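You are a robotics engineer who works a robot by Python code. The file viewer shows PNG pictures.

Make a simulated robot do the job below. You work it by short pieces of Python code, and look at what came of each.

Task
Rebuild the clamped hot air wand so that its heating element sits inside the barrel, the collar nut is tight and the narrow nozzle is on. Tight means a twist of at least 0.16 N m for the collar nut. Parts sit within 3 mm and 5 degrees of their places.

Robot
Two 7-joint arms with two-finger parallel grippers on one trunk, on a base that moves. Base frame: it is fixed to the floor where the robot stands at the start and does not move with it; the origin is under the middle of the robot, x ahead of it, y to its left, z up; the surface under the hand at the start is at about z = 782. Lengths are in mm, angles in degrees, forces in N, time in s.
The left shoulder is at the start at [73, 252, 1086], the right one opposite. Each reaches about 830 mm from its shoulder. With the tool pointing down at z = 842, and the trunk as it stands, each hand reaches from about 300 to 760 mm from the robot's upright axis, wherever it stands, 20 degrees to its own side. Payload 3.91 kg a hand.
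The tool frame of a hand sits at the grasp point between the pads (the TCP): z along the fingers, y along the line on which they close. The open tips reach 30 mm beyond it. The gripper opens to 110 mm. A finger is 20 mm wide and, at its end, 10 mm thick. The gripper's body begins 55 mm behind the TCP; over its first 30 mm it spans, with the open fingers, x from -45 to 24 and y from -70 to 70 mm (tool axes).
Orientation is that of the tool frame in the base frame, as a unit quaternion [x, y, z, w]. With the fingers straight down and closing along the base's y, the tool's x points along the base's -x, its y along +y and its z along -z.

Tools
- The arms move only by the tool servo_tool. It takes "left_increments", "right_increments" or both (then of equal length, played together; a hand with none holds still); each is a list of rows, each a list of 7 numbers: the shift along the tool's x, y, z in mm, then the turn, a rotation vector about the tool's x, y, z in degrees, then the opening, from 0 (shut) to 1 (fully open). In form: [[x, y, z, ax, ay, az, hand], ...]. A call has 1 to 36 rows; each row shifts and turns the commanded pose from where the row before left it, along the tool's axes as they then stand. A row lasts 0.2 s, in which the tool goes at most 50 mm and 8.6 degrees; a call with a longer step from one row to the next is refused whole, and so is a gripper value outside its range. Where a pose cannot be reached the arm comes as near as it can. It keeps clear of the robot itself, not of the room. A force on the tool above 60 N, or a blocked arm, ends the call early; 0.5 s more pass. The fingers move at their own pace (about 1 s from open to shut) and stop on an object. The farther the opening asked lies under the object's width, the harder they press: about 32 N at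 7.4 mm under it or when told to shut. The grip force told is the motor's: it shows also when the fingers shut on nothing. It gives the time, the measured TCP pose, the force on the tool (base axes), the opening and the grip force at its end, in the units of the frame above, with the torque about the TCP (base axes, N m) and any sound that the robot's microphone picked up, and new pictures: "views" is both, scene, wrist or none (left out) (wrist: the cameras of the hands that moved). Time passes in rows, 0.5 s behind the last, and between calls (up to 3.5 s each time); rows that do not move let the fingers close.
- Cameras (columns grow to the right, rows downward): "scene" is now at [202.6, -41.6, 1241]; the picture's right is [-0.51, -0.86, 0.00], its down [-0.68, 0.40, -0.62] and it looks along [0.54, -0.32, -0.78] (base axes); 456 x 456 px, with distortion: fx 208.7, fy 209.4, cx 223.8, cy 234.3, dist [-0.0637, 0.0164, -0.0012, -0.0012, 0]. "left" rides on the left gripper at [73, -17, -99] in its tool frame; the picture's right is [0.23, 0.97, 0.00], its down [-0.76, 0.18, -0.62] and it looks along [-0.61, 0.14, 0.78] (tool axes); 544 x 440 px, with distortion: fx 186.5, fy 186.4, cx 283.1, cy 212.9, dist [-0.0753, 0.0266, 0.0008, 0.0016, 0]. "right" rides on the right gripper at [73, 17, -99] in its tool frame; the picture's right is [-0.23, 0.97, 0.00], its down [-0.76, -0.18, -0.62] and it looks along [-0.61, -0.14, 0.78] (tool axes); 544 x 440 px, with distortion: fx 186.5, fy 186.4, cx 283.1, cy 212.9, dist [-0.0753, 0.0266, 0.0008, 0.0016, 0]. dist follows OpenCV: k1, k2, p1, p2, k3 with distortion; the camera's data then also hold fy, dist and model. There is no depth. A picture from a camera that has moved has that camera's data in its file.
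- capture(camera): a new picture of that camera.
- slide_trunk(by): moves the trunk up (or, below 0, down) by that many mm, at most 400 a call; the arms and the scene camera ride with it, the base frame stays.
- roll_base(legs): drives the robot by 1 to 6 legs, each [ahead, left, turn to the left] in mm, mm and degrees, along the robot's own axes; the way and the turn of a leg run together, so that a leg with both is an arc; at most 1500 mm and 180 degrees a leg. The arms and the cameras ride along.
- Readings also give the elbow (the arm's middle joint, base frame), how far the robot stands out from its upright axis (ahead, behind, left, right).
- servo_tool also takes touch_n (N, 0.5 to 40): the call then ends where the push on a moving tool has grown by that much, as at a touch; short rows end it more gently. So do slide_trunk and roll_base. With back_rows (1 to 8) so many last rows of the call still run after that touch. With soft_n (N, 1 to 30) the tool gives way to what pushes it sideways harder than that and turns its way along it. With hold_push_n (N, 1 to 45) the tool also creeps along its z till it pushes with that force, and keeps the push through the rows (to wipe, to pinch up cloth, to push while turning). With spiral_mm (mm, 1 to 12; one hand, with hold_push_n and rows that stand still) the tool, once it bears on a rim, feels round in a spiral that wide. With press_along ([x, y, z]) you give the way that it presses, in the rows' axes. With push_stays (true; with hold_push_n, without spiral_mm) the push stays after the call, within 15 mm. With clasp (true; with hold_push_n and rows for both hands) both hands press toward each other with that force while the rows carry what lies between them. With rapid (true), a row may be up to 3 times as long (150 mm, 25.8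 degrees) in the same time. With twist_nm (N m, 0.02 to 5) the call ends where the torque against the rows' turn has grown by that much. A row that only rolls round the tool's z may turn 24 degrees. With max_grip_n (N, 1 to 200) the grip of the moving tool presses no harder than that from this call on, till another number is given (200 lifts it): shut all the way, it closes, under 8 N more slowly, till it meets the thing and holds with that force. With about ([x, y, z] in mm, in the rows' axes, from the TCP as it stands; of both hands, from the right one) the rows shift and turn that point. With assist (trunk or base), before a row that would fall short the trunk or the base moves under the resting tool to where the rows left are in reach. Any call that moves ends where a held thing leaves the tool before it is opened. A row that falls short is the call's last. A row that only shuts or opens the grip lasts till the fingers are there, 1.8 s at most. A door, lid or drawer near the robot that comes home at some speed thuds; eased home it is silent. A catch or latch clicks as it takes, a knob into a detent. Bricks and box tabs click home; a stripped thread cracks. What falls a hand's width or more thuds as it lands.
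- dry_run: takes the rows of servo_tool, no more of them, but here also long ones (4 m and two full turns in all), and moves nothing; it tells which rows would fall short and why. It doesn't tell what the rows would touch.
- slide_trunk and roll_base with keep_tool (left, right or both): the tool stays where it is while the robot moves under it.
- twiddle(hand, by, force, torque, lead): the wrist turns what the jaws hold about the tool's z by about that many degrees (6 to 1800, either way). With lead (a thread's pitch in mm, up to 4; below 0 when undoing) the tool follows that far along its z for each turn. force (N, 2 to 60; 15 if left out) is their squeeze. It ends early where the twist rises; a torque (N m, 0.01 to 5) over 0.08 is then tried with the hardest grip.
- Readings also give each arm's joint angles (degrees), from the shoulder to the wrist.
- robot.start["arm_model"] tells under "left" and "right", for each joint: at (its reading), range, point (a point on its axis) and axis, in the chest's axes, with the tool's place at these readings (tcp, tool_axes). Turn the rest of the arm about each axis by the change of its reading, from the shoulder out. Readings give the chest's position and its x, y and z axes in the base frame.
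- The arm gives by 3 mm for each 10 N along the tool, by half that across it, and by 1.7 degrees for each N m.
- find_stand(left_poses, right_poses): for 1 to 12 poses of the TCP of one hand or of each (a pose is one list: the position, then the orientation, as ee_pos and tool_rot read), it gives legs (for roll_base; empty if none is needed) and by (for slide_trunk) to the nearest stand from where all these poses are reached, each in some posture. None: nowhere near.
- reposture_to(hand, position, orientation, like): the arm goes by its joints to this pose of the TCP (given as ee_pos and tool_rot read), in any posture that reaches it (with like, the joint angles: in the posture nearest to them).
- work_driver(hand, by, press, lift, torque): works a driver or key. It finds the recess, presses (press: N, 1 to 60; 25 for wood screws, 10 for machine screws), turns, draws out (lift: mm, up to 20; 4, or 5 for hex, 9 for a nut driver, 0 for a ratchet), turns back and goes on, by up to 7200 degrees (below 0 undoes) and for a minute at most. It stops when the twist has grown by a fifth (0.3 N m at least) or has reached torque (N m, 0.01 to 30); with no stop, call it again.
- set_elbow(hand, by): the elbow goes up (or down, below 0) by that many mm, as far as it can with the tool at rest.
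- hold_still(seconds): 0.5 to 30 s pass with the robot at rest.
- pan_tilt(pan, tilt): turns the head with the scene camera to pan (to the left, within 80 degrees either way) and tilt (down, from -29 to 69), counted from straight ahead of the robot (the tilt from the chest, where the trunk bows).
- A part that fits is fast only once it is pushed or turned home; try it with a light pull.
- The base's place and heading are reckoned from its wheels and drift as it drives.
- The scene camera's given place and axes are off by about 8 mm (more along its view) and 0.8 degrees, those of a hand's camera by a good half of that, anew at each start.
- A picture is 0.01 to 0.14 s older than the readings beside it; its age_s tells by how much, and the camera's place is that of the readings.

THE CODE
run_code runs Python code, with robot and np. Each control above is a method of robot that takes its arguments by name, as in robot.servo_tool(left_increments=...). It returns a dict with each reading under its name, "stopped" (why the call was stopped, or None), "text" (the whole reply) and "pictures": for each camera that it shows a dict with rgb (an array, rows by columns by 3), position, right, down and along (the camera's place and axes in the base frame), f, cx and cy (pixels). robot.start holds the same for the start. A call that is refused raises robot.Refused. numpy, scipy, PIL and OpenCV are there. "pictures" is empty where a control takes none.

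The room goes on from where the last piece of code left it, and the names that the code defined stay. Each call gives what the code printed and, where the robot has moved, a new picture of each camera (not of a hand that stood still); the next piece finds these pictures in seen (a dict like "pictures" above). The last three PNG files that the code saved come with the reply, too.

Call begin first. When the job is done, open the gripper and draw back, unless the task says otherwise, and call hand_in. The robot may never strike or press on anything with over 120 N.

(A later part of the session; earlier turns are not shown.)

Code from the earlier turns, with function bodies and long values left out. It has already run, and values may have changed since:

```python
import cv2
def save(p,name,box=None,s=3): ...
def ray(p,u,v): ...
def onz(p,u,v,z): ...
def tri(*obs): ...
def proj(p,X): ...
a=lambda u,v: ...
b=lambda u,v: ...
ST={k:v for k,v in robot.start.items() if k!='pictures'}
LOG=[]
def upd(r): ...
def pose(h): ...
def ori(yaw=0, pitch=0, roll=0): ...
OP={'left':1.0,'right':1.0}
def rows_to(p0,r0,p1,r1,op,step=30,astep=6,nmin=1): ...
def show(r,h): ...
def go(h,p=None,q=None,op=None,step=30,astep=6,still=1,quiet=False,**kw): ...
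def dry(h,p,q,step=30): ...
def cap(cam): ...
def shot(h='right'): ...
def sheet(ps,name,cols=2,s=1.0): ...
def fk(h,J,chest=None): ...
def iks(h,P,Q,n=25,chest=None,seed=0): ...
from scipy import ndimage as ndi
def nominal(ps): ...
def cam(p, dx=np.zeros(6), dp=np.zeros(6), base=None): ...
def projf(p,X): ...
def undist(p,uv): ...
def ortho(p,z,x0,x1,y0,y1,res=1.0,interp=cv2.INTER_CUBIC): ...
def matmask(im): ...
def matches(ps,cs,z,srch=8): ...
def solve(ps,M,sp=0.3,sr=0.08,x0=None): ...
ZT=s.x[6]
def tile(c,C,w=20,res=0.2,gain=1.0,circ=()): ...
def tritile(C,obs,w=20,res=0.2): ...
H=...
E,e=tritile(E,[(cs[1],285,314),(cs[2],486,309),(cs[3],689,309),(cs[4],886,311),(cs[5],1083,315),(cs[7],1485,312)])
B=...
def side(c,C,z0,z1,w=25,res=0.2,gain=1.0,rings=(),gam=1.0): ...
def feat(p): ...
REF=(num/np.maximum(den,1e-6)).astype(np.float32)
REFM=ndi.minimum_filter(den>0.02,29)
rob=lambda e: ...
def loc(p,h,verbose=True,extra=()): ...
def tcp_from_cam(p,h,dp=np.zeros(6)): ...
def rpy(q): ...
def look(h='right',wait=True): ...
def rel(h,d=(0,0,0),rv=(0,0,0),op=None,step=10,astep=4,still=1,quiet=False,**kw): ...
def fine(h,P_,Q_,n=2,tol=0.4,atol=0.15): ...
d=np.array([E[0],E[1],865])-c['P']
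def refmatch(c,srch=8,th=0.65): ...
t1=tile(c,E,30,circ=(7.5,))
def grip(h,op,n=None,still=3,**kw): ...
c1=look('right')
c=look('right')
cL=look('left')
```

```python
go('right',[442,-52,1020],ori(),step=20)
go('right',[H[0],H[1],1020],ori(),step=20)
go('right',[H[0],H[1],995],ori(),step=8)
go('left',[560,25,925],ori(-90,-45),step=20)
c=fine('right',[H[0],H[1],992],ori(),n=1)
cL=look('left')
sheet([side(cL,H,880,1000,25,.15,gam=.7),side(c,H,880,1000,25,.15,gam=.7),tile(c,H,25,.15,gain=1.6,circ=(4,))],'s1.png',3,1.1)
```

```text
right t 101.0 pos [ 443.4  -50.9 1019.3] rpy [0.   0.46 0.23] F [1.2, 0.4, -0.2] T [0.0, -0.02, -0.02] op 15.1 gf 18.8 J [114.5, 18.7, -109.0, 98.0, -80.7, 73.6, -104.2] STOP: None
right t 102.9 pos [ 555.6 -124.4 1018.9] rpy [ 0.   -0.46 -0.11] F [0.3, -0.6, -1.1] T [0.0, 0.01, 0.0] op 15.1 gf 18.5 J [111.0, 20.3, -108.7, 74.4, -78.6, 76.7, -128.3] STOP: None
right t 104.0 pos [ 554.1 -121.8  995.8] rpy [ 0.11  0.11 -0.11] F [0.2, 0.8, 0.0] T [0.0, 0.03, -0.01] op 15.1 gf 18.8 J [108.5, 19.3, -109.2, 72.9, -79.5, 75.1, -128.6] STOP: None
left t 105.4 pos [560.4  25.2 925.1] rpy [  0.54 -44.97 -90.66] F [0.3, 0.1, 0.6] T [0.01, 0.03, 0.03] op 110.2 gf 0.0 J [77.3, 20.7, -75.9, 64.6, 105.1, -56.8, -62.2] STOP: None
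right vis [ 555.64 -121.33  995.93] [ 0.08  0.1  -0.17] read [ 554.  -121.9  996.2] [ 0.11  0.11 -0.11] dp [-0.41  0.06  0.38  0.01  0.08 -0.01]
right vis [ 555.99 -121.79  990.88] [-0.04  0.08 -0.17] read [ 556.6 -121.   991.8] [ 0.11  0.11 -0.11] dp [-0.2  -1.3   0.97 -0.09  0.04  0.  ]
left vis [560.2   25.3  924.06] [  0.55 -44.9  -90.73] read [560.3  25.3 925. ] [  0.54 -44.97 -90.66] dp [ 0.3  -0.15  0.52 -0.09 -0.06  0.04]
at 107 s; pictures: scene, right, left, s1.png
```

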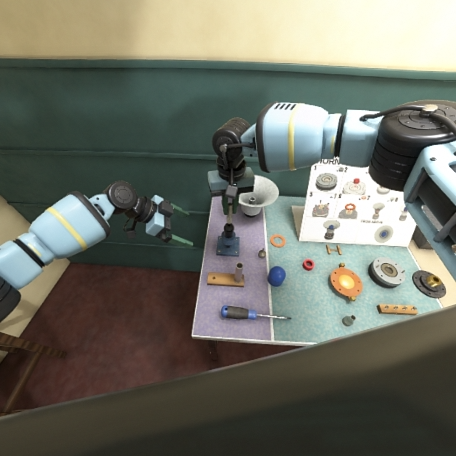

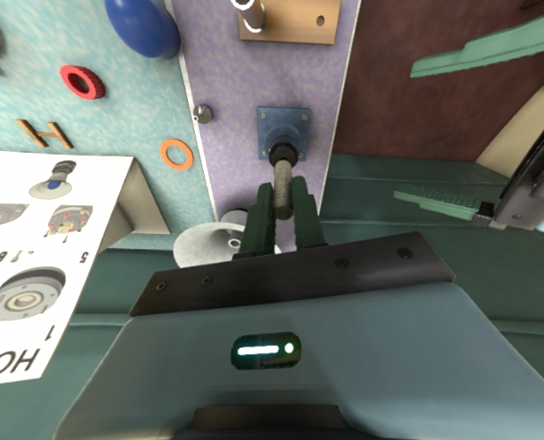

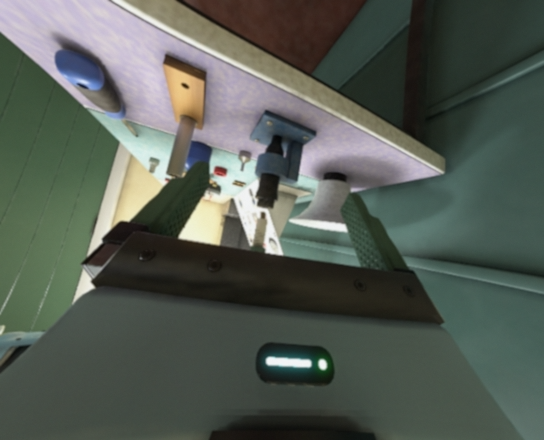

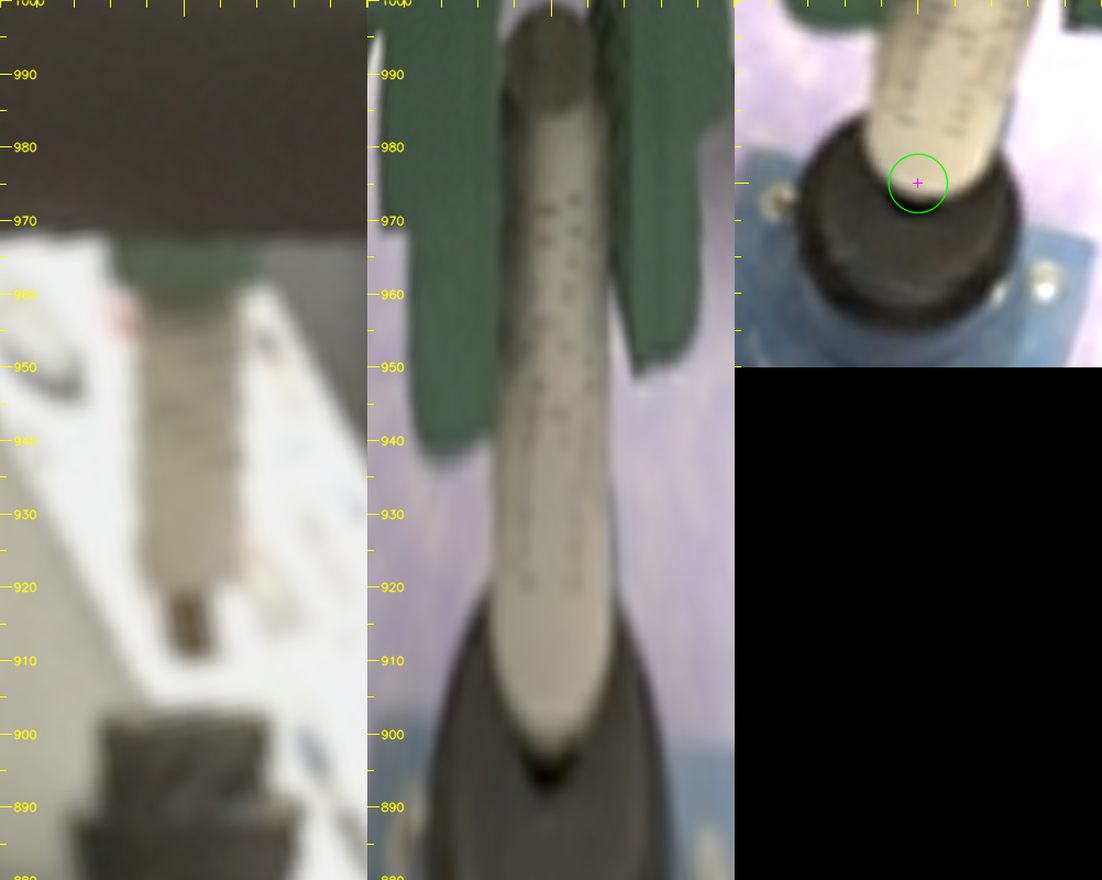

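```python
def both(C=None,z0=880,z1=1000,wait=True,name='s1.png',w=25):
    global c,cL
    C=H if C is None else C
    c=look('right',wait);cL=look('left',False)
    sheet([side(cL,C,z0,z1,w,.15,gam=.7),side(c,C,z0,z1,w,.15,gam=.7)],name,2,1.0)
rel('right',[0,0,-5],step=2.5,touch_n=4)
both()
```

```text
right t 108.2 pos [ 555.1 -121.9  984.9] rpy [ 0.11  0.11 -0.11] F [0.3, 0.1, -0.4] T [-0.01, -0.01, 0.01] op 15.1 gf 19.0 J [107.6, 19.2, -109.4, 72.5, -80.0, 74.4, -128.8] STOP: None
right vis [ 555.72 -122.01  986.77] [ 0.09  0.07 -0.15] read [ 555.1 -121.8  985.1] [ 0.11  0.11 -0.11] dp [-0.19 -0.68 -0.52  0.01  0.09  0.01]
left vis [560.34  25.18 923.98] [  0.57 -44.9  -90.75] read [560.3  25.3 925. ] [  0.54 -44.97 -90.66] dp [ 0.44 -0.27  0.43 -0.09 -0.08  0.04]
at 109 s; pictures: scene, right, s1.png
```

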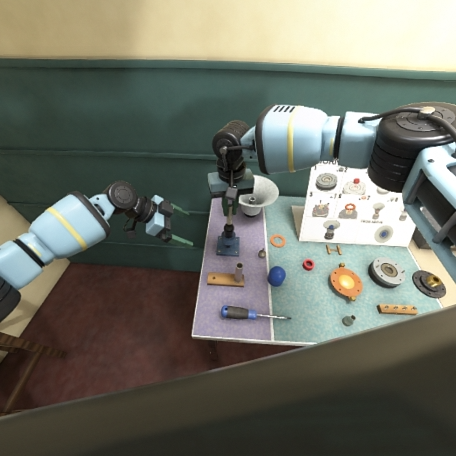

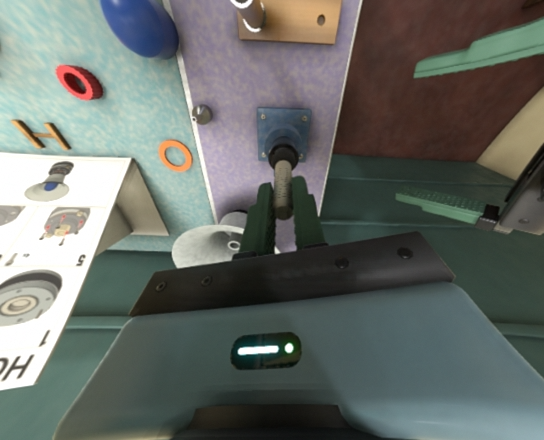

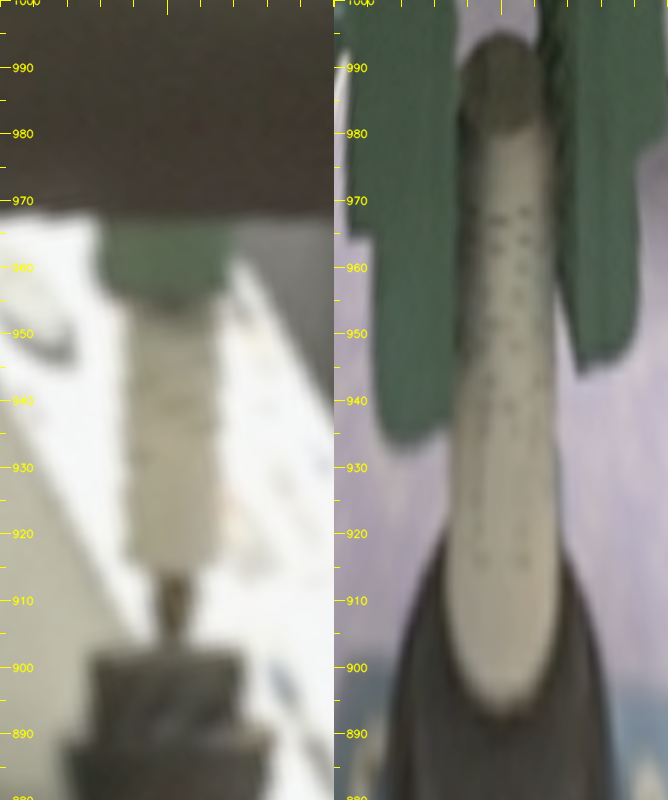

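```python
rel('right',[0.8,0,0])
r=rel('right',[0,0,-13],step=1,touch_n=4,still=0)
both()
print(ST['right_contact_force'])
```

```text
right t 109.2 pos [ 557.2 -120.9  986.9] rpy [ 0.11  0.11 -0.11] F [-0.3, -0.2, 0.1] T [-0.01, 0.0, 0.0] op 15.1 gf 19.1 J [107.6, 19.0, -109.3, 72.1, -79.9, 74.5, -128.9] STOP: None
right t 112.5 pos [ 556.7 -121.7  974.3] rpy [ 0.11  0.11 -0.11] F [-2.6, 0.4, -0.6] T [0.01, 0.09, -0.02] op 15.1 gf 19.0 J [107.1, 18.5, -111.1, 71.5, -79.5, 72.7, -129.3] STOP: stopped in row 13 (right hand): the force on the tool changed by as much as was asked; the commanded pose now lies on the row's line, as far along as the tool got
right vis [ 556.52 -121.48  974.28] [-0.03  0.16 -0.15] read [ 556.7 -121.7  974.3] [ 0.11  0.11 -0.11] dp [ 0.07 -0.83  0.47 -0.01  0.03  0.  ]
left vis [560.04  25.24 924.27] [  0.6  -44.91 -90.78] read [560.1  25.3 925.3] [  0.58 -44.79 -90.76] dp [ 0.45 -0.2   0.49 -0.1  -0.07  0.04]
[-2.4, 0.0, 0.4]
at 113 s; pictures: scene, right, s1.png
```

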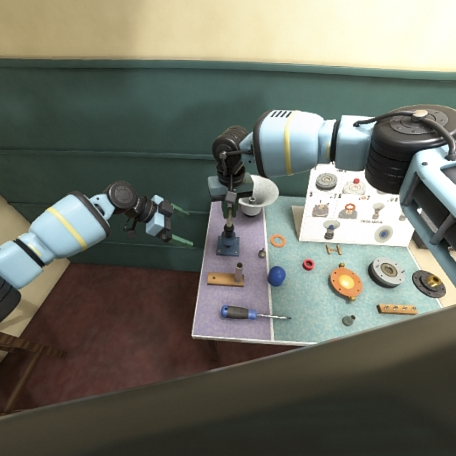

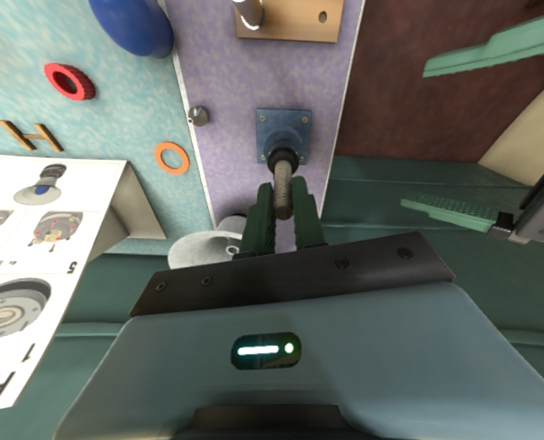

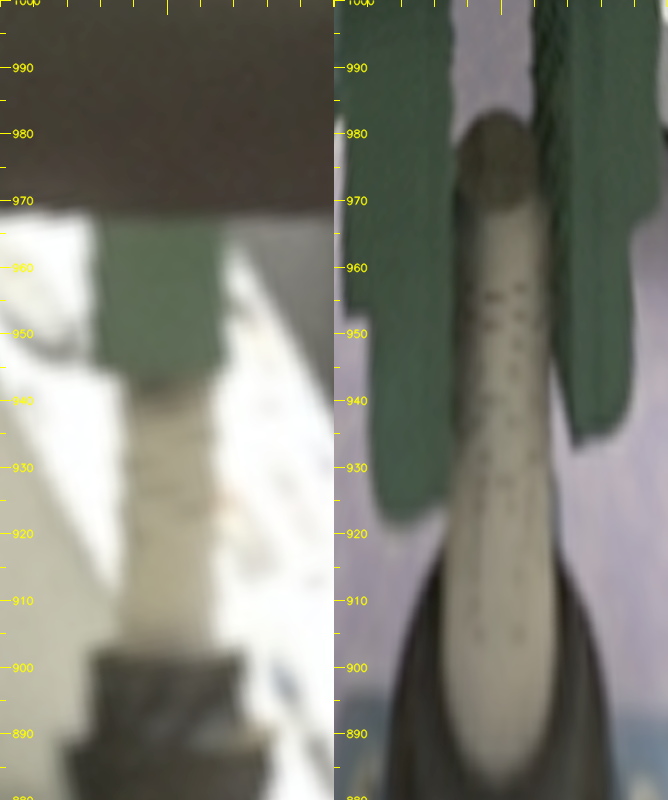

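```python
rel('right',[-0.4,0,0])
for k in range(5):
    r=rel('right',[0,0,-1],step=0.5,still=3)
    if r['right_contact_force'][2]>12: break
both()
```

```text
right t 113.5 pos [ 556.7 -121.7  974.3] rpy [ 0.11  0.11 -0.11] F [-3.0, 0.5, 0.6] T [-0.02, 0.02, -0.01] op 15.1 gf 18.7 J [107.1, 18.5, -111.1, 71.5, -79.4, 72.7, -129.3] STOP: None
right t 114.6 pos [ 556.6 -121.7  974.3] rpy [ 0.11  0.11 -0.11] F [-0.5, -0.1, 2.2] T [-0.05, 0.03, 0.02] op 15.1 gf 18.8 J [107.1, 18.5, -111.1, 71.6, -79.6, 72.7, -129.1] STOP: None
right t 115.7 pos [ 556.7 -121.7  974.3] rpy [ 0.11  0.11 -0.11] F [-1.8, -0.7, 5.0] T [-0.03, 0.04, 0.0] op 15.1 gf 18.9 J [107.0, 18.4, -111.1, 71.3, -79.5, 72.8, -129.3] STOP: None
right t 116.8 pos [ 556.7 -121.7  974.3] rpy [ 0.11  0.11 -0.11] F [-2.7, -0.5, 4.8] T [-0.03, 0.05, -0.02] op 15.1 gf 19.2 J [107.0, 18.4, -111.1, 71.4, -79.5, 72.8, -129.3] STOP: None
right t 117.9 pos [ 556.6 -121.7  974.3] rpy [ 0.11  0.   -0.11] F [-1.0, -1.7, 7.9] T [-0.09, 0.12, 0.03] op 15.1 gf 18.7 J [107.0, 18.4, -111.1, 71.5, -79.6, 72.7, -129.2] STOP: None
right t 119.0 pos [ 556.6 -121.7  974.3] rpy [ 0.11  0.   -0.11] F [-1.7, -2.0, 10.0] T [-0.05, 0.08, -0.01] op 15.1 gf 19.2 J [107.0, 18.4, -111.0, 71.4, -79.6, 72.7, -129.2] STOP: None
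right vis [ 556.4 -121.4  974.3] [-0.05  0.04 -0.19] read [ 556.6 -121.6  974.3] [ 0.11  0.   -0.11] dp [ 0.05 -0.77  0.54 -0.01  0.03  0.01]
left vis [559.95  24.89 924.33] [  0.46 -44.87 -90.7 ] read [559.8  24.5 924.7] [  0.43 -44.9  -90.62] dp [-0.37  0.24 -0.14  0.03  0.02 -0.04]
at 120 s; pictures: scene, s1.png
```

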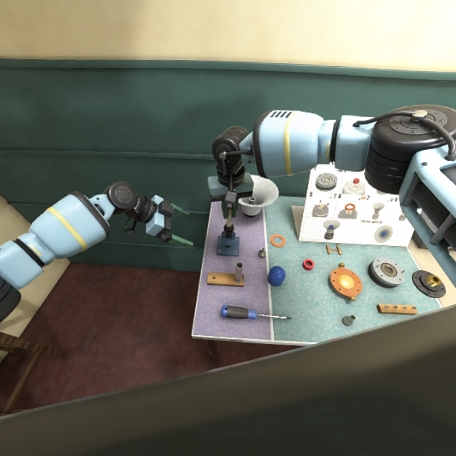

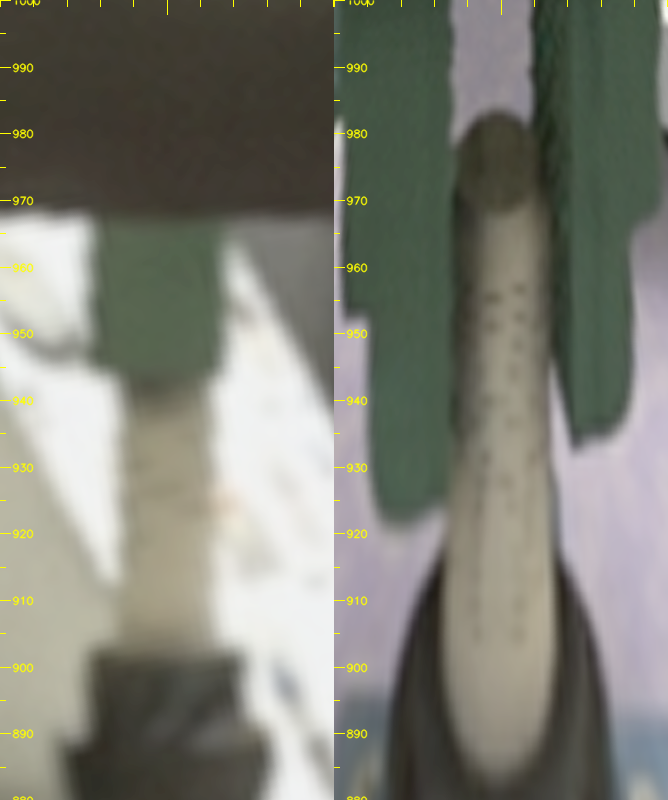

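```python
for k in range(7):
    r=rel('right',[0,0,1],step=0.5,still=3)
    if r['right_contact_force'][2]<-3 or r['right_ee_pos'][2]>976: break
```

```text
right t 120.6 pos [ 556.6 -121.6  974.3] rpy [ 0.11  0.   -0.11] F [-1.2, -0.9, 7.1] T [-0.06, 0.08, 0.02] op 15.1 gf 18.7 J [107.0, 18.5, -111.0, 71.5, -79.6, 72.7, -129.2] STOP: None
right t 121.7 pos [ 556.7 -121.7  974.3] rpy [ 0.11  0.11 -0.11] F [-3.4, -0.7, 5.4] T [-0.02, 0.07, 0.04] op 15.1 gf 18.8 J [107.0, 18.4, -111.0, 71.4, -79.5, 72.8, -129.3] STOP: None
right t 122.8 pos [ 556.6 -121.7  974.3] rpy [ 0.11  0.   -0.11] F [-1.2, -0.8, 2.9] T [-0.03, 0.0, -0.02] op 15.1 gf 17.9 J [107.1, 18.5, -111.0, 71.6, -79.6, 72.7, -129.1] STOP: None
right t 123.9 pos [ 556.6 -121.7  974.3] rpy [ 0.11  0.   -0.11] F [0.3, 0.1, 2.1] T [0.0, -0.02, 0.02] op 15.1 gf 19.2 J [107.1, 18.6, -111.0, 71.7, -79.6, 72.7, -129.1] STOP: None
right t 125.1 pos [ 556.6 -121.7  974.3] rpy [ 0.11  0.   -0.11] F [0.7, 1.3, 0.2] T [-0.01, -0.04, 0.0] op 15.1 gf 18.9 J [107.1, 18.6, -111.0, 71.7, -79.6, 72.7, -129.1] STOP: None
right t 126.2 pos [ 556.6 -121.7  974.3] rpy [ 0.11  0.11 -0.11] F [-0.2, 0.1, -4.0] T [-0.01, 0.03, -0.01] op 15.1 gf 18.6 J [107.1, 18.6, -111.0, 71.8, -79.6, 72.7, -129.1] STOP: None
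at 126 s; pictures: scene
```

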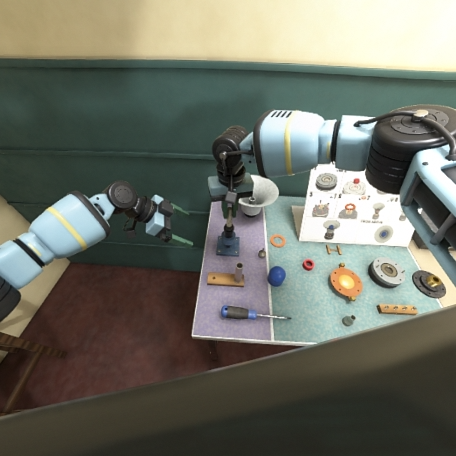

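```python
rel('right',[0,0,-5],step=1,still=3)
rel('right',[0,0,3.5],step=1,still=3)
grip('right',0.42)
rel('right',[0,0,45],step=8)
c=look('right');cL=look('left')
Et=[H[0],H[1],977.5]
sheet([side(cL,H,880,1000,25,.15,gam=.7),side(c,H,880,1000,25,.15,gam=.7),tile(c,Et,25,.15,circ=(6,7.5))],'s1.png',3,1.0)
```

```text
right t 127.9 pos [ 556.6 -121.7  974.3] rpy [ 0.11  0.   -0.11] F [-1.4, -0.6, 6.3] T [-0.07, 0.07, 0.01] op 15.1 gf 19.4 J [107.0, 18.5, -110.9, 71.5, -79.7, 72.8, -129.2] STOP: None
right t 129.4 pos [ 556.7 -121.7  974.3] rpy [ 0.11  0.11 -0.11] F [-2.6, -0.1, 0.2] T [0.0, 0.0, -0.05] op 15.1 gf 18.7 J [107.0, 18.5, -110.9, 71.5, -79.6, 72.8, -129.2] STOP: None
right t 130.8 pos [ 556.9 -121.2  973.9] rpy [ 0.11  0.11 -0.11] F [0.8, -0.1, 0.5] T [-0.01, -0.01, -0.01] op 46.2 gf 0.0 J [107.0, 18.5, -110.9, 71.3, -79.6, 72.8, -129.3] STOP: None
right t 132.5 pos [ 557.8 -120.8 1019.3] rpy [ 0.11  0.11 -0.11] F [0.2, 0.2, 0.7] T [-0.02, 0.01, 0.01] op 46.2 gf 0.0 J [110.8, 19.4, -108.8, 72.9, -77.8, 76.9, -129.1] STOP: None
right vis [ 556.87 -121.53 1019.21] [ 0.06  0.06 -0.14] read [ 557.8 -120.9 1019.3] [ 0.11  0.11 -0.11] dp [ 0.13 -0.35 -0.6   0.04  0.06 -0.07]
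left vis [560.91  25.02 924.72] [  0.46 -44.82 -90.75] read [559.9  25.2 925.7] [  0.53 -44.82 -90.66] dp [-0.7   0.17 -0.15  0.02  0.02 -0.12]
at 134 s; pictures: scene, right, s1.png
```

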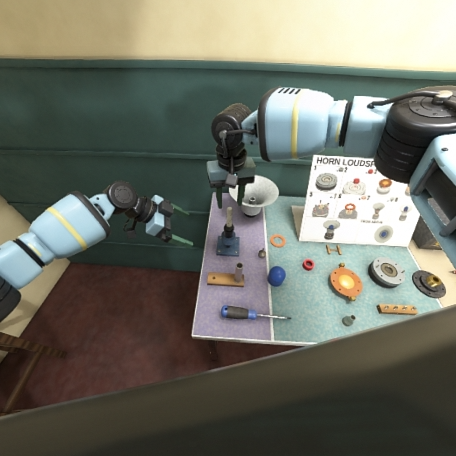

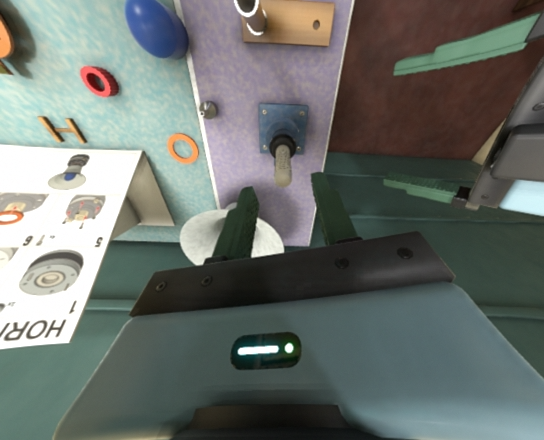

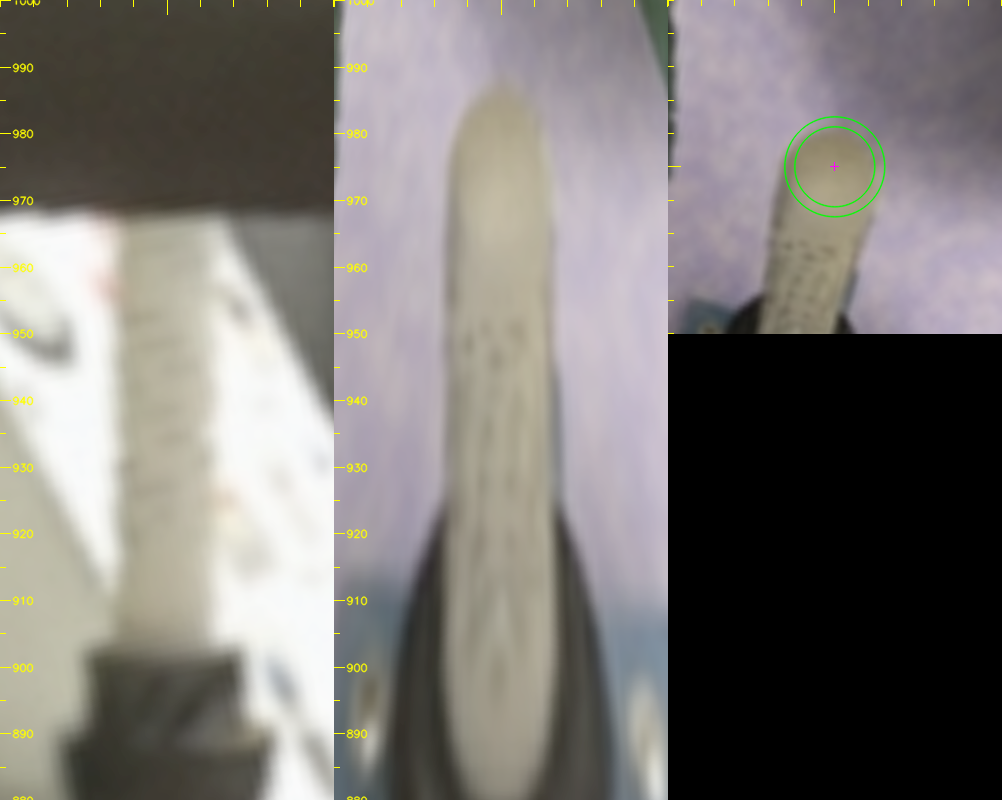

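```python
go('right',[H[0],H[1],1040],ori(),op=0.45)
go('right',[B[0],B[1],1030],ori())
go('right',[B[0],B[1],930],ori(),step=20)
c=fine('right',[B[0],B[1],925],ori(),n=1)
t1=tile(c,B,25,circ=(8,10.5))
rel('right',[0,0,-47],step=8,touch_n=6)
c=fine('right',[B[0],B[1],878],ori(),n=2,tol=0.5,atol=0.35)
sheet([t1,tile(c,B,25,circ=(8,10.5))],'s1.png',2,1.5)
```

```text
right t 134.3 pos [ 553.9 -121.2 1038.9] rpy [ 0.11  0.11 -0.11] F [-0.6, -0.4, -0.4] T [0.0, -0.01, -0.01] op 49.2 gf 0.1 J [112.7, 20.2, -107.9, 74.2, -76.9, 78.7, -128.6] STOP: None
right t 135.8 pos [ 421.4 -127.2 1032. ] rpy [-0.11 -0.11  0.34] F [-0.6, -0.1, 0.0] T [-0.01, 0.0, 0.02] op 49.2 gf 0.2 J [117.8, 32.1, -110.7, 109.8, -82.3, 74.0, -106.0] STOP: None
right t 137.4 pos [ 422.7 -121.9  927.7] rpy [-0.11  0.11 -0.11] F [-1.4, 0.0, -0.6] T [-0.01, 0.03, 0.01] op 49.2 gf 0.1 J [107.2, 28.2, -116.5, 104.9, -92.6, 65.4, -103.6] STOP: None
right vis [ 423.7  -122.73  927.65] [-0.08  0.11 -0.06] read [ 422.5 -122.1  927.5] [-0.    0.11 -0.11] dp [ 0.22 -0.2  -0.05 -0.04  0.02  0.12]
right vis [ 422.52 -123.48  925.67] [-0.09  0.1  -0.07] read [ 421.5 -122.3  924.7] [-0.    0.11 -0.11] dp [-0.07 -0.82 -0.43  0.03  0.04  0.07]
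right t 141.2 pos [ 421.9 -124.   879.7] rpy [-0.    0.11 -0.11] F [0.3, -0.9, 0.3] T [0.0, -0.02, 0.0] op 49.2 gf 0.0 J [102.2, 26.4, -119.4, 101.3, -96.8, 61.1, -103.1] STOP: None
right vis [ 421.71 -123.48  879.36] [-0.1   0.08 -0.05] read [ 421.8 -124.   880. ] [-0.    0.11 -0.11] dp [ 0.18 -0.63  0.93 -0.1   0.06  0.13]
right vis [ 420.94 -123.34  878.22] [-0.05  0.1  -0.06] read [ 419.7 -122.9  877.4] [-0.    0.11 -0.11] dp [ 0.35  0.13  0.23 -0.05 -0.06  0.04]
right vis [ 421.6  -123.33  878.16] [-0.19 -0.41 -0.07] read [ 421.6 -124.   878. ] [-0.23 -0.34 -0.23] dp [ 0.24 -0.91  0.17 -0.09 -0.    0.04]
at 144 s; pictures: scene, right, s1.png
```

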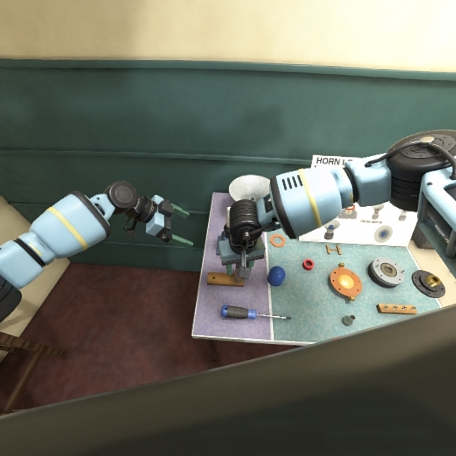

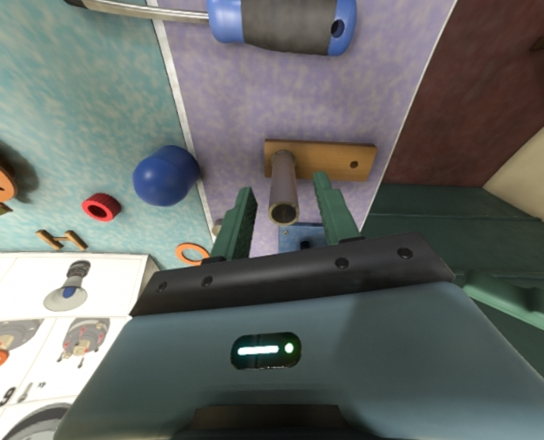

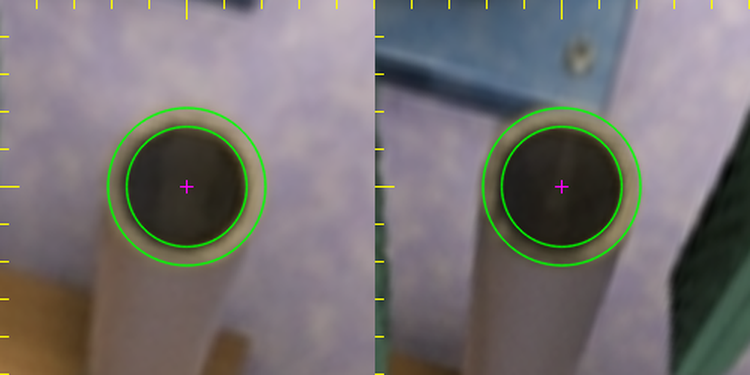

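```python
grip('right',0.26,20,still=1)
grip('right',0.0,20)
cG=look('right');QB=cG['Q'];offB=QB.inv().apply(B-cG['P']);print(offB)
rel('right',[0,0,8],step=2,touch_n=8,still=2)
rel('right',[0,0,32],step=5,touch_n=8,still=2)
c=look('right');cL=look('left')
sheet([tile(cG,B,25,circ=(8.5,10.5)),side(cL,B,780,930,30,.2),side(c,B,780,930,30,.2)],'s1.png',3,1.2)
```

```text
right t 145.4 pos [ 421.6 -124.   878. ] rpy [-0.23 -0.34 -0.23] F [0.3, -0.3, -0.1] T [0.02, 0.0, 0.0] op 28.2 gf 0.0 J [102.1, 26.3, -119.6, 101.6, -97.7, 60.9, -102.5] STOP: None
right t 146.8 pos [ 421.6 -123.9  878.1] rpy [-0.23 -0.34 -0.23] F [0.2, -1.0, 2.1] T [-0.05, 0.02, 0.0] op 21.1 gf 18.7 J [102.1, 26.3, -119.6, 101.5, -97.6, 60.9, -102.5] STOP: None
right vis [ 421.57 -123.16  878.35] [-0.14 -0.41 -0.06] read [ 421.6 -123.9  878.1] [-0.23 -0.34 -0.23] dp [ 0.21 -0.83  0.27 -0.07  0.    0.05]
[ 0.22950948 -0.28799838 -3.0491405 ]
right t 148.7 pos [ 421.4 -124.1  885.9] rpy [-0.23 -0.34 -0.23] F [0.0, 0.8, -0.1] T [0.06, -0.02, 0.0] op 21.1 gf 18.5 J [102.9, 26.9, -119.2, 102.4, -97.1, 61.6, -102.6] STOP: None
right t 150.7 pos [ 420.9 -123.3  917.2] rpy [-0.23 -0.34 -0.23] F [0.5, 0.4, 0.3] T [-0.02, 0.03, 0.0] op 21.1 gf 18.3 J [106.1, 28.2, -117.4, 105.0, -94.5, 64.3, -102.7] STOP: None
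right vis [ 421.48 -123.98  917.7 ] [-0.17 -0.38 -0.08] read [ 420.9 -123.4  917. ] [-0.23 -0.34 -0.23] dp [-0.22 -0.37  0.36 -0.05  0.   -0.03]
left vis [560.86  24.92 924.63] [  0.43 -44.83 -90.7 ] read [559.9  25.2 925.7] [  0.64 -44.89 -90.7 ] dp [-0.81  0.05 -0.13  0.01  0.04 -0.08]
at 152 s; pictures: scene, right, s1.png
```

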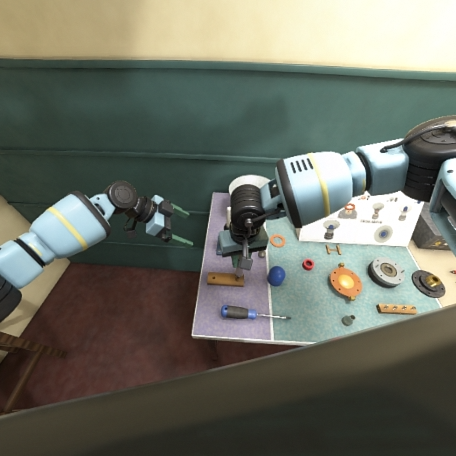

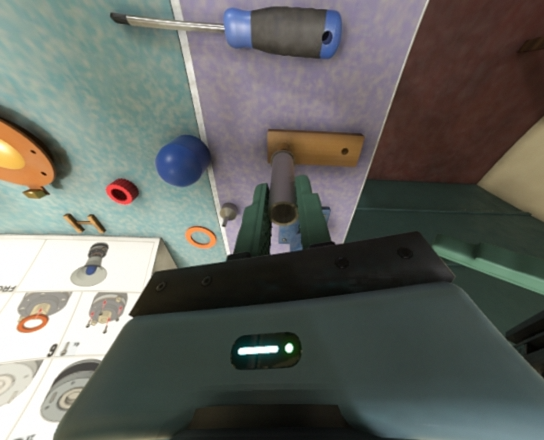

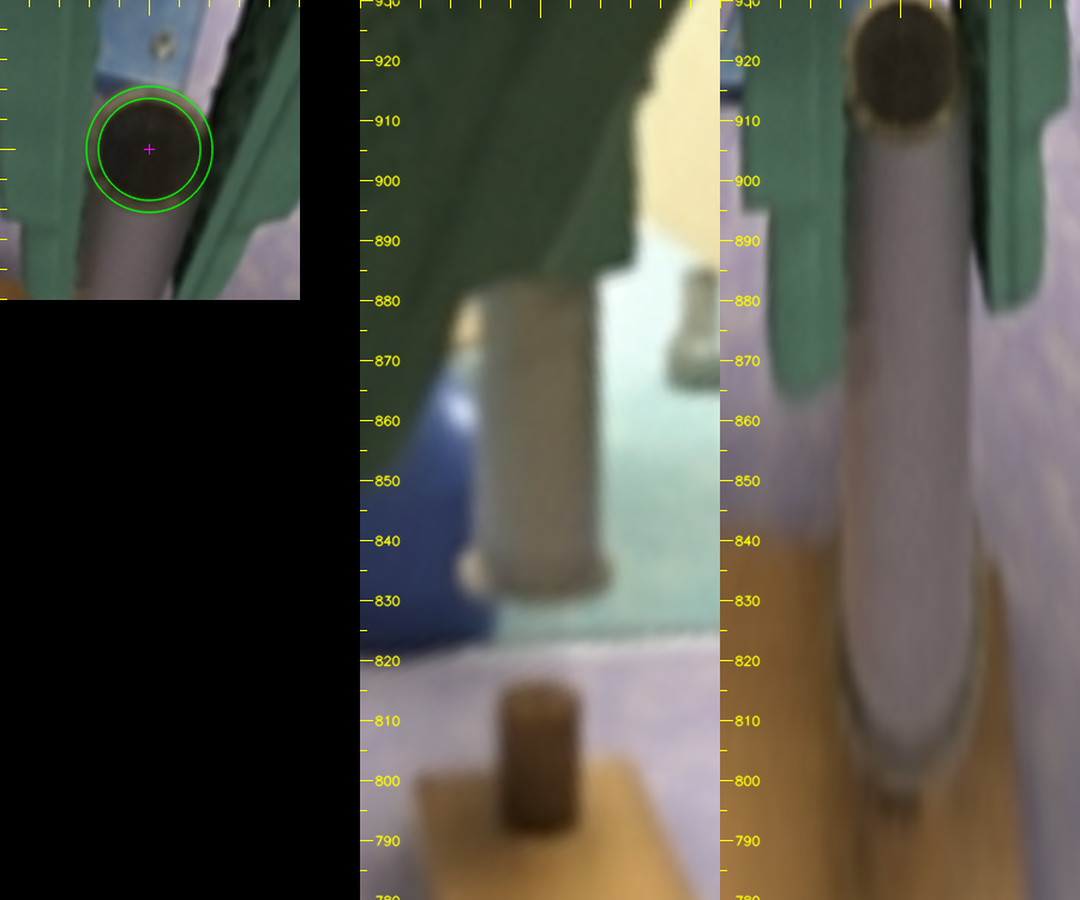

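```python
go('right',[425,-124,1095],QB,step=25)
go('right',[H[0],H[1],1095],QB,step=20)
go('left',[560,25,985],ori(-90,-45),step=20)
go('right',[H[0],H[1],1072],QB,step=8)
c=fine('right',[H[0],H[1],1068],QB,n=1)
both(z0=930,z1=1070)
```

```text
right t 153.8 pos [ 426.6 -127.5 1096.4] rpy [-0.12 -0.34  0.34] F [0.3, 0.7, 0.1] T [-0.03, 0.0, 0.01] op 21.1 gf 18.4 J [123.2, 32.5, -106.5, 108.4, -75.8, 79.8, -108.2] STOP: None
right t 155.8 pos [ 555.  -119.5 1095.7] rpy [-0.23 -0.46 -0.11] F [0.7, -0.4, -0.7] T [0.04, 0.02, -0.02] op 21.1 gf 18.9 J [118.2, 19.9, -106.7, 73.8, -73.6, 83.0, -128.9] STOP: None
left t 156.9 pos [561.2  26.  985.7] rpy [  0.19 -44.97 -89.81] F [-0.1, 1.0, -0.4] T [-0.01, 0.0, 0.0] op 110.2 gf 0.0 J [81.8, 23.2, -74.0, 70.7, 104.5, -60.1, -54.8] STOP: None
right t 157.9 pos [ 555.3 -123.2 1071.4] rpy [-0.23 -0.46 -0.11] F [0.1, 0.2, 0.1] T [-0.02, 0.01, 0.03] op 21.1 gf 19.2 J [116.1, 20.3, -107.4, 74.3, -75.1, 81.0, -128.9] STOP: None
right vis [ 555.86 -122.63 1071.59] [-0.07 -0.48 -0.19] read [ 555.2 -123.2 1071.6] [-0.23 -0.46 -0.11] dp [-0.18 -0.66 -0.04 -0.01  0.06 -0.03]
right vis [ 556.1  -122.89 1068.41] [ 0.   -0.47 -0.2 ] read [ 556.7 -122.7 1068.2] [-0.23 -0.46 -0.11] dp [-0.02 -0.03 -0.39  0.05  0.02 -0.02]
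right vis [ 556.09 -122.84 1068.35] [-0.   -0.46 -0.2 ] read [ 556.7 -122.7 1068.2] [-0.23 -0.46 -0.11] dp [-0.02  0.02 -0.44  0.05  0.02 -0.02]
left vis [561.06  26.14 983.97] [  0.11 -45.06 -90.01] read [561.1  25.9 985.4] [  0.19 -44.97 -89.81] dp [-0.02  0.82 -0.12  0.07 -0.07 -0.11]
at 160 s; pictures: scene, right, left, s1.png
```

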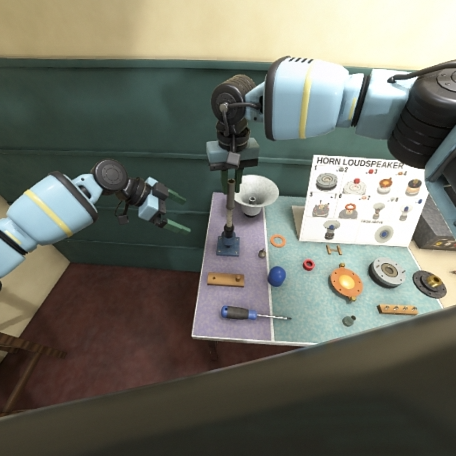

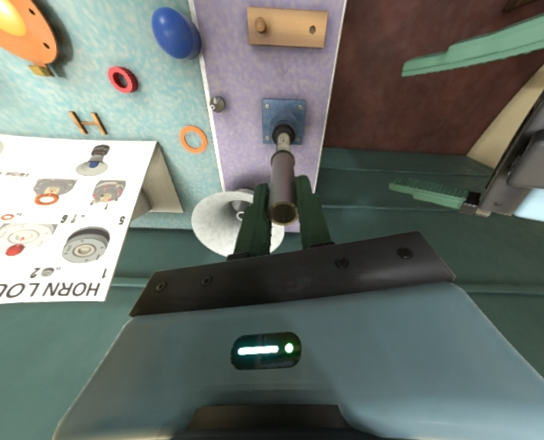

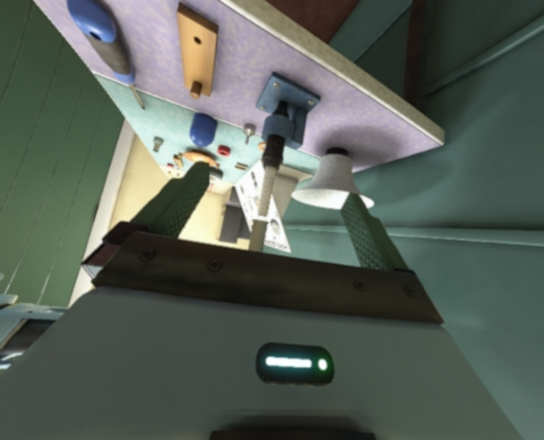

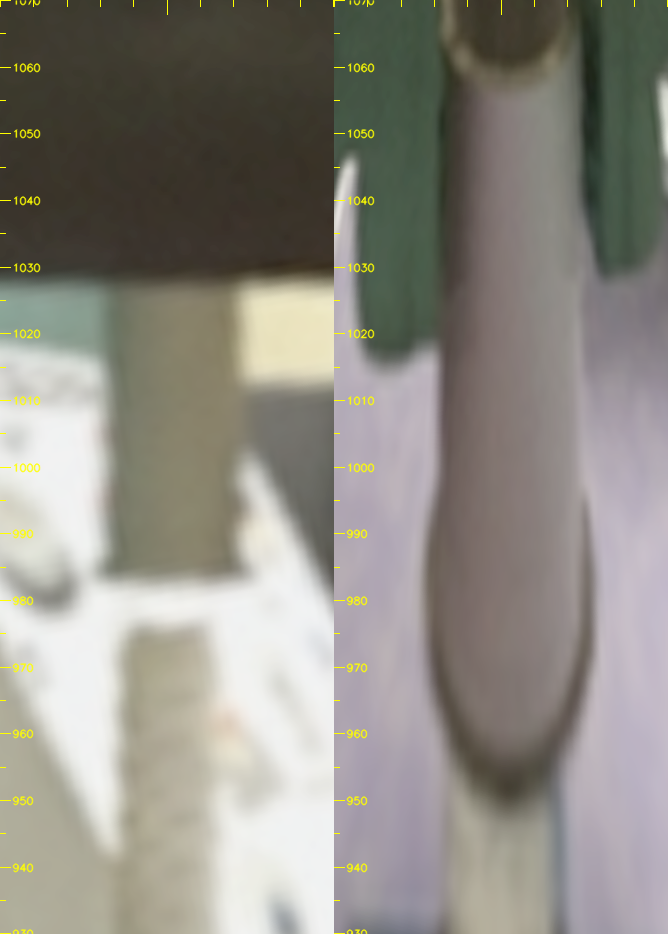

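```python
rel('right',[0.9,1.3,-3],step=1.5)
both(z0=930,z1=1070)
```

```text
right t 160.8 pos [ 556.5 -120.6 1065.2] rpy [-0.23 -0.46 -0.11] F [-1.2, -0.3, -1.2] T [-0.01, -0.04, -0.03] op 21.1 gf 18.2 J [115.4, 19.9, -107.5, 73.7, -75.4, 80.6, -129.0] STOP: None
right vis [ 557.4  -120.69 1065.76] [-0.08 -0.5  -0.2 ] read [ 556.4 -120.6 1065.3] [-0.23 -0.46 -0.11] dp [-0.27 -0.88 -0.31  0.02  0.09  0.01]
left vis [561.05  26.15 984.02] [  0.12 -45.05 -90.02] read [561.1  25.9 985.4] [  0.19 -44.97 -89.81] dp [-0.01  0.83 -0.06  0.08 -0.08 -0.12]
at 161 s; pictures: scene, s1.png
```

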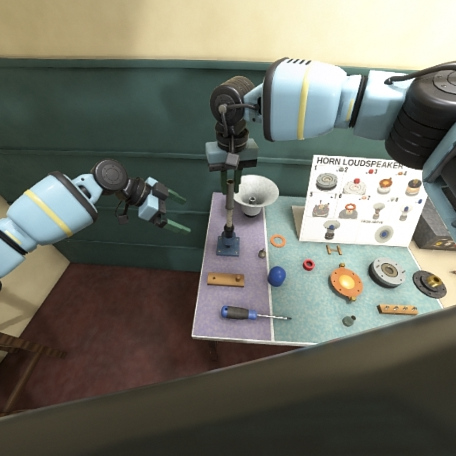

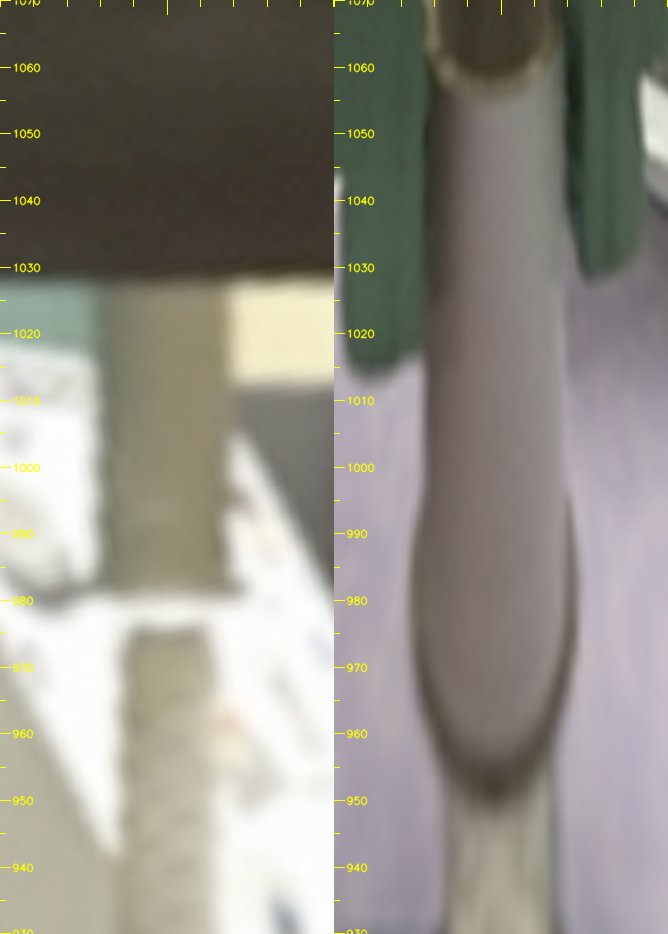

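```python
rel('right',[-0.2,-0.7,-2],step=1)
both(z0=930,z1=1070)
```

```text
right t 162.5 pos [ 556.7 -121.2 1064.1] rpy [-0.23 -0.46 -0.11] F [-0.3, 0.6, -0.6] T [0.03, 0.0, -0.01] op 21.1 gf 18.8 J [115.3, 19.9, -107.6, 73.8, -75.5, 80.4, -129.0] STOP: None
right vis [ 557.47 -121.3  1063.9 ] [-0.07 -0.48 -0.2 ] read [ 556.7 -121.1 1064.1] [-0.23 -0.46 -0.11] dp [-0.37 -1.02 -0.34 -0.02  0.06 -0.1 ]
left vis [561.08  26.16 983.99] [  0.1  -45.06 -90.  ] read [561.1  25.9 985.4] [  0.19 -44.97 -89.81] dp [ 0.01  0.85 -0.1   0.07 -0.06 -0.11]
at 163 s; pictures: scene, s1.png
```

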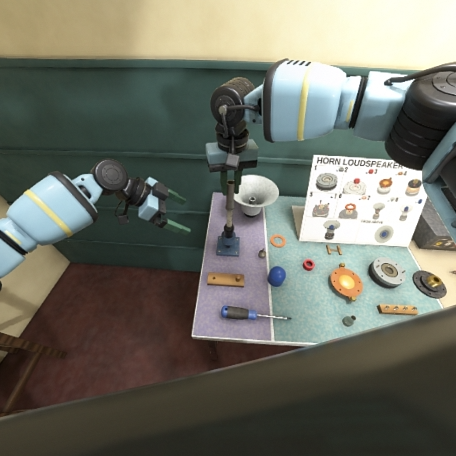

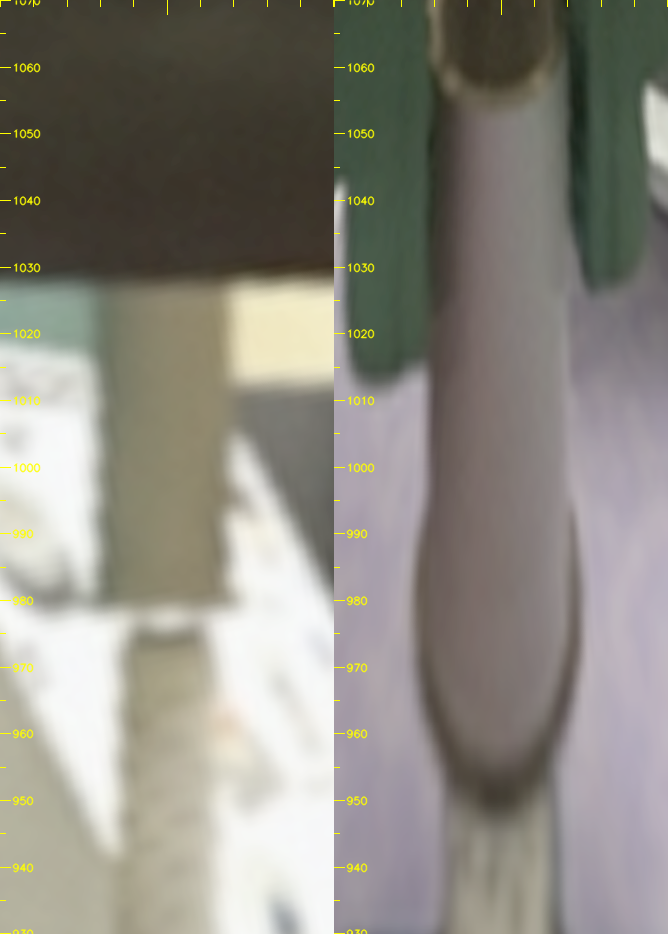

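```python
def descend(h,ztarget,seg=6,step=1.5,touch=5,fmax=4,nmax=25,k=0.12):
    lat=np.zeros(2)
    for i in range(nmax):
        z=pose(h)[0][2]
        if z<=ztarget+0.3: break
        r=rel(h,[lat[0],lat[1],-min(seg,z-ztarget)],step=step,touch_n=touch,still=3,quiet=True)
        if r['stopped']: r=upd(robot.hold_still(seconds=0.6))
        F=np.array(r[h+'_contact_force']);print(r[h+'_ee_pos'],F,r[h+'_wrist_torque'])
        lat=np.where(np.abs(F[:2])>1.2,np.clip(F[:2]*k,-0.7,0.7),0)
        if F[2]>fmax: print('pressed');break
    return r
rel('right',[-0.2,-0.3,0],quiet=True)
descend('right',1040,seg=5,step=1,touch=4,fmax=2.5,nmax=6)
both(z0=910,z1=1050)
```

```text
[558.0, -122.5, 1058.5] [ 0.2  0.2 -0.6] [-0.07, 0.0, 0.01]
[557.9, -121.2, 1053.6] [ 0.4  1.2 -0.5] [0.01, 0.0, 0.0]
[556.7, -121.1, 1048.0] [ 0.6  0.5 -0.9] [-0.03, -0.01, 0.01]
[556.8, -122.9, 1042.2] [-0.8  0.2 -1.2] [-0.02, -0.02, -0.01]
[558.5, -121.9, 1042.2] [-0.1  1.1  0.2] [-0.01, 0.02, -0.04]
[556.1, -121.2, 1039.0] [0.3 0.4 0.9] [-0.03, 0.01, 0.0]
right vis [ 556.13 -121.87 1039.28] [-0.07 -0.51 -0.18] read [ 556.1 -121.2 1039. ] [-0.23 -0.46 -0.11] dp [ 0.43 -0.4  -0.2   0.04  0.    0.02]
left vis [561.05  26.11 983.96] [  0.11 -45.06 -90.  ] read [561.1  25.9 985.4] [  0.19 -44.97 -89.81] dp [-0.03  0.79 -0.12  0.08 -0.07 -0.11]
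at 174 s; pictures: scene, right, s1.png
```

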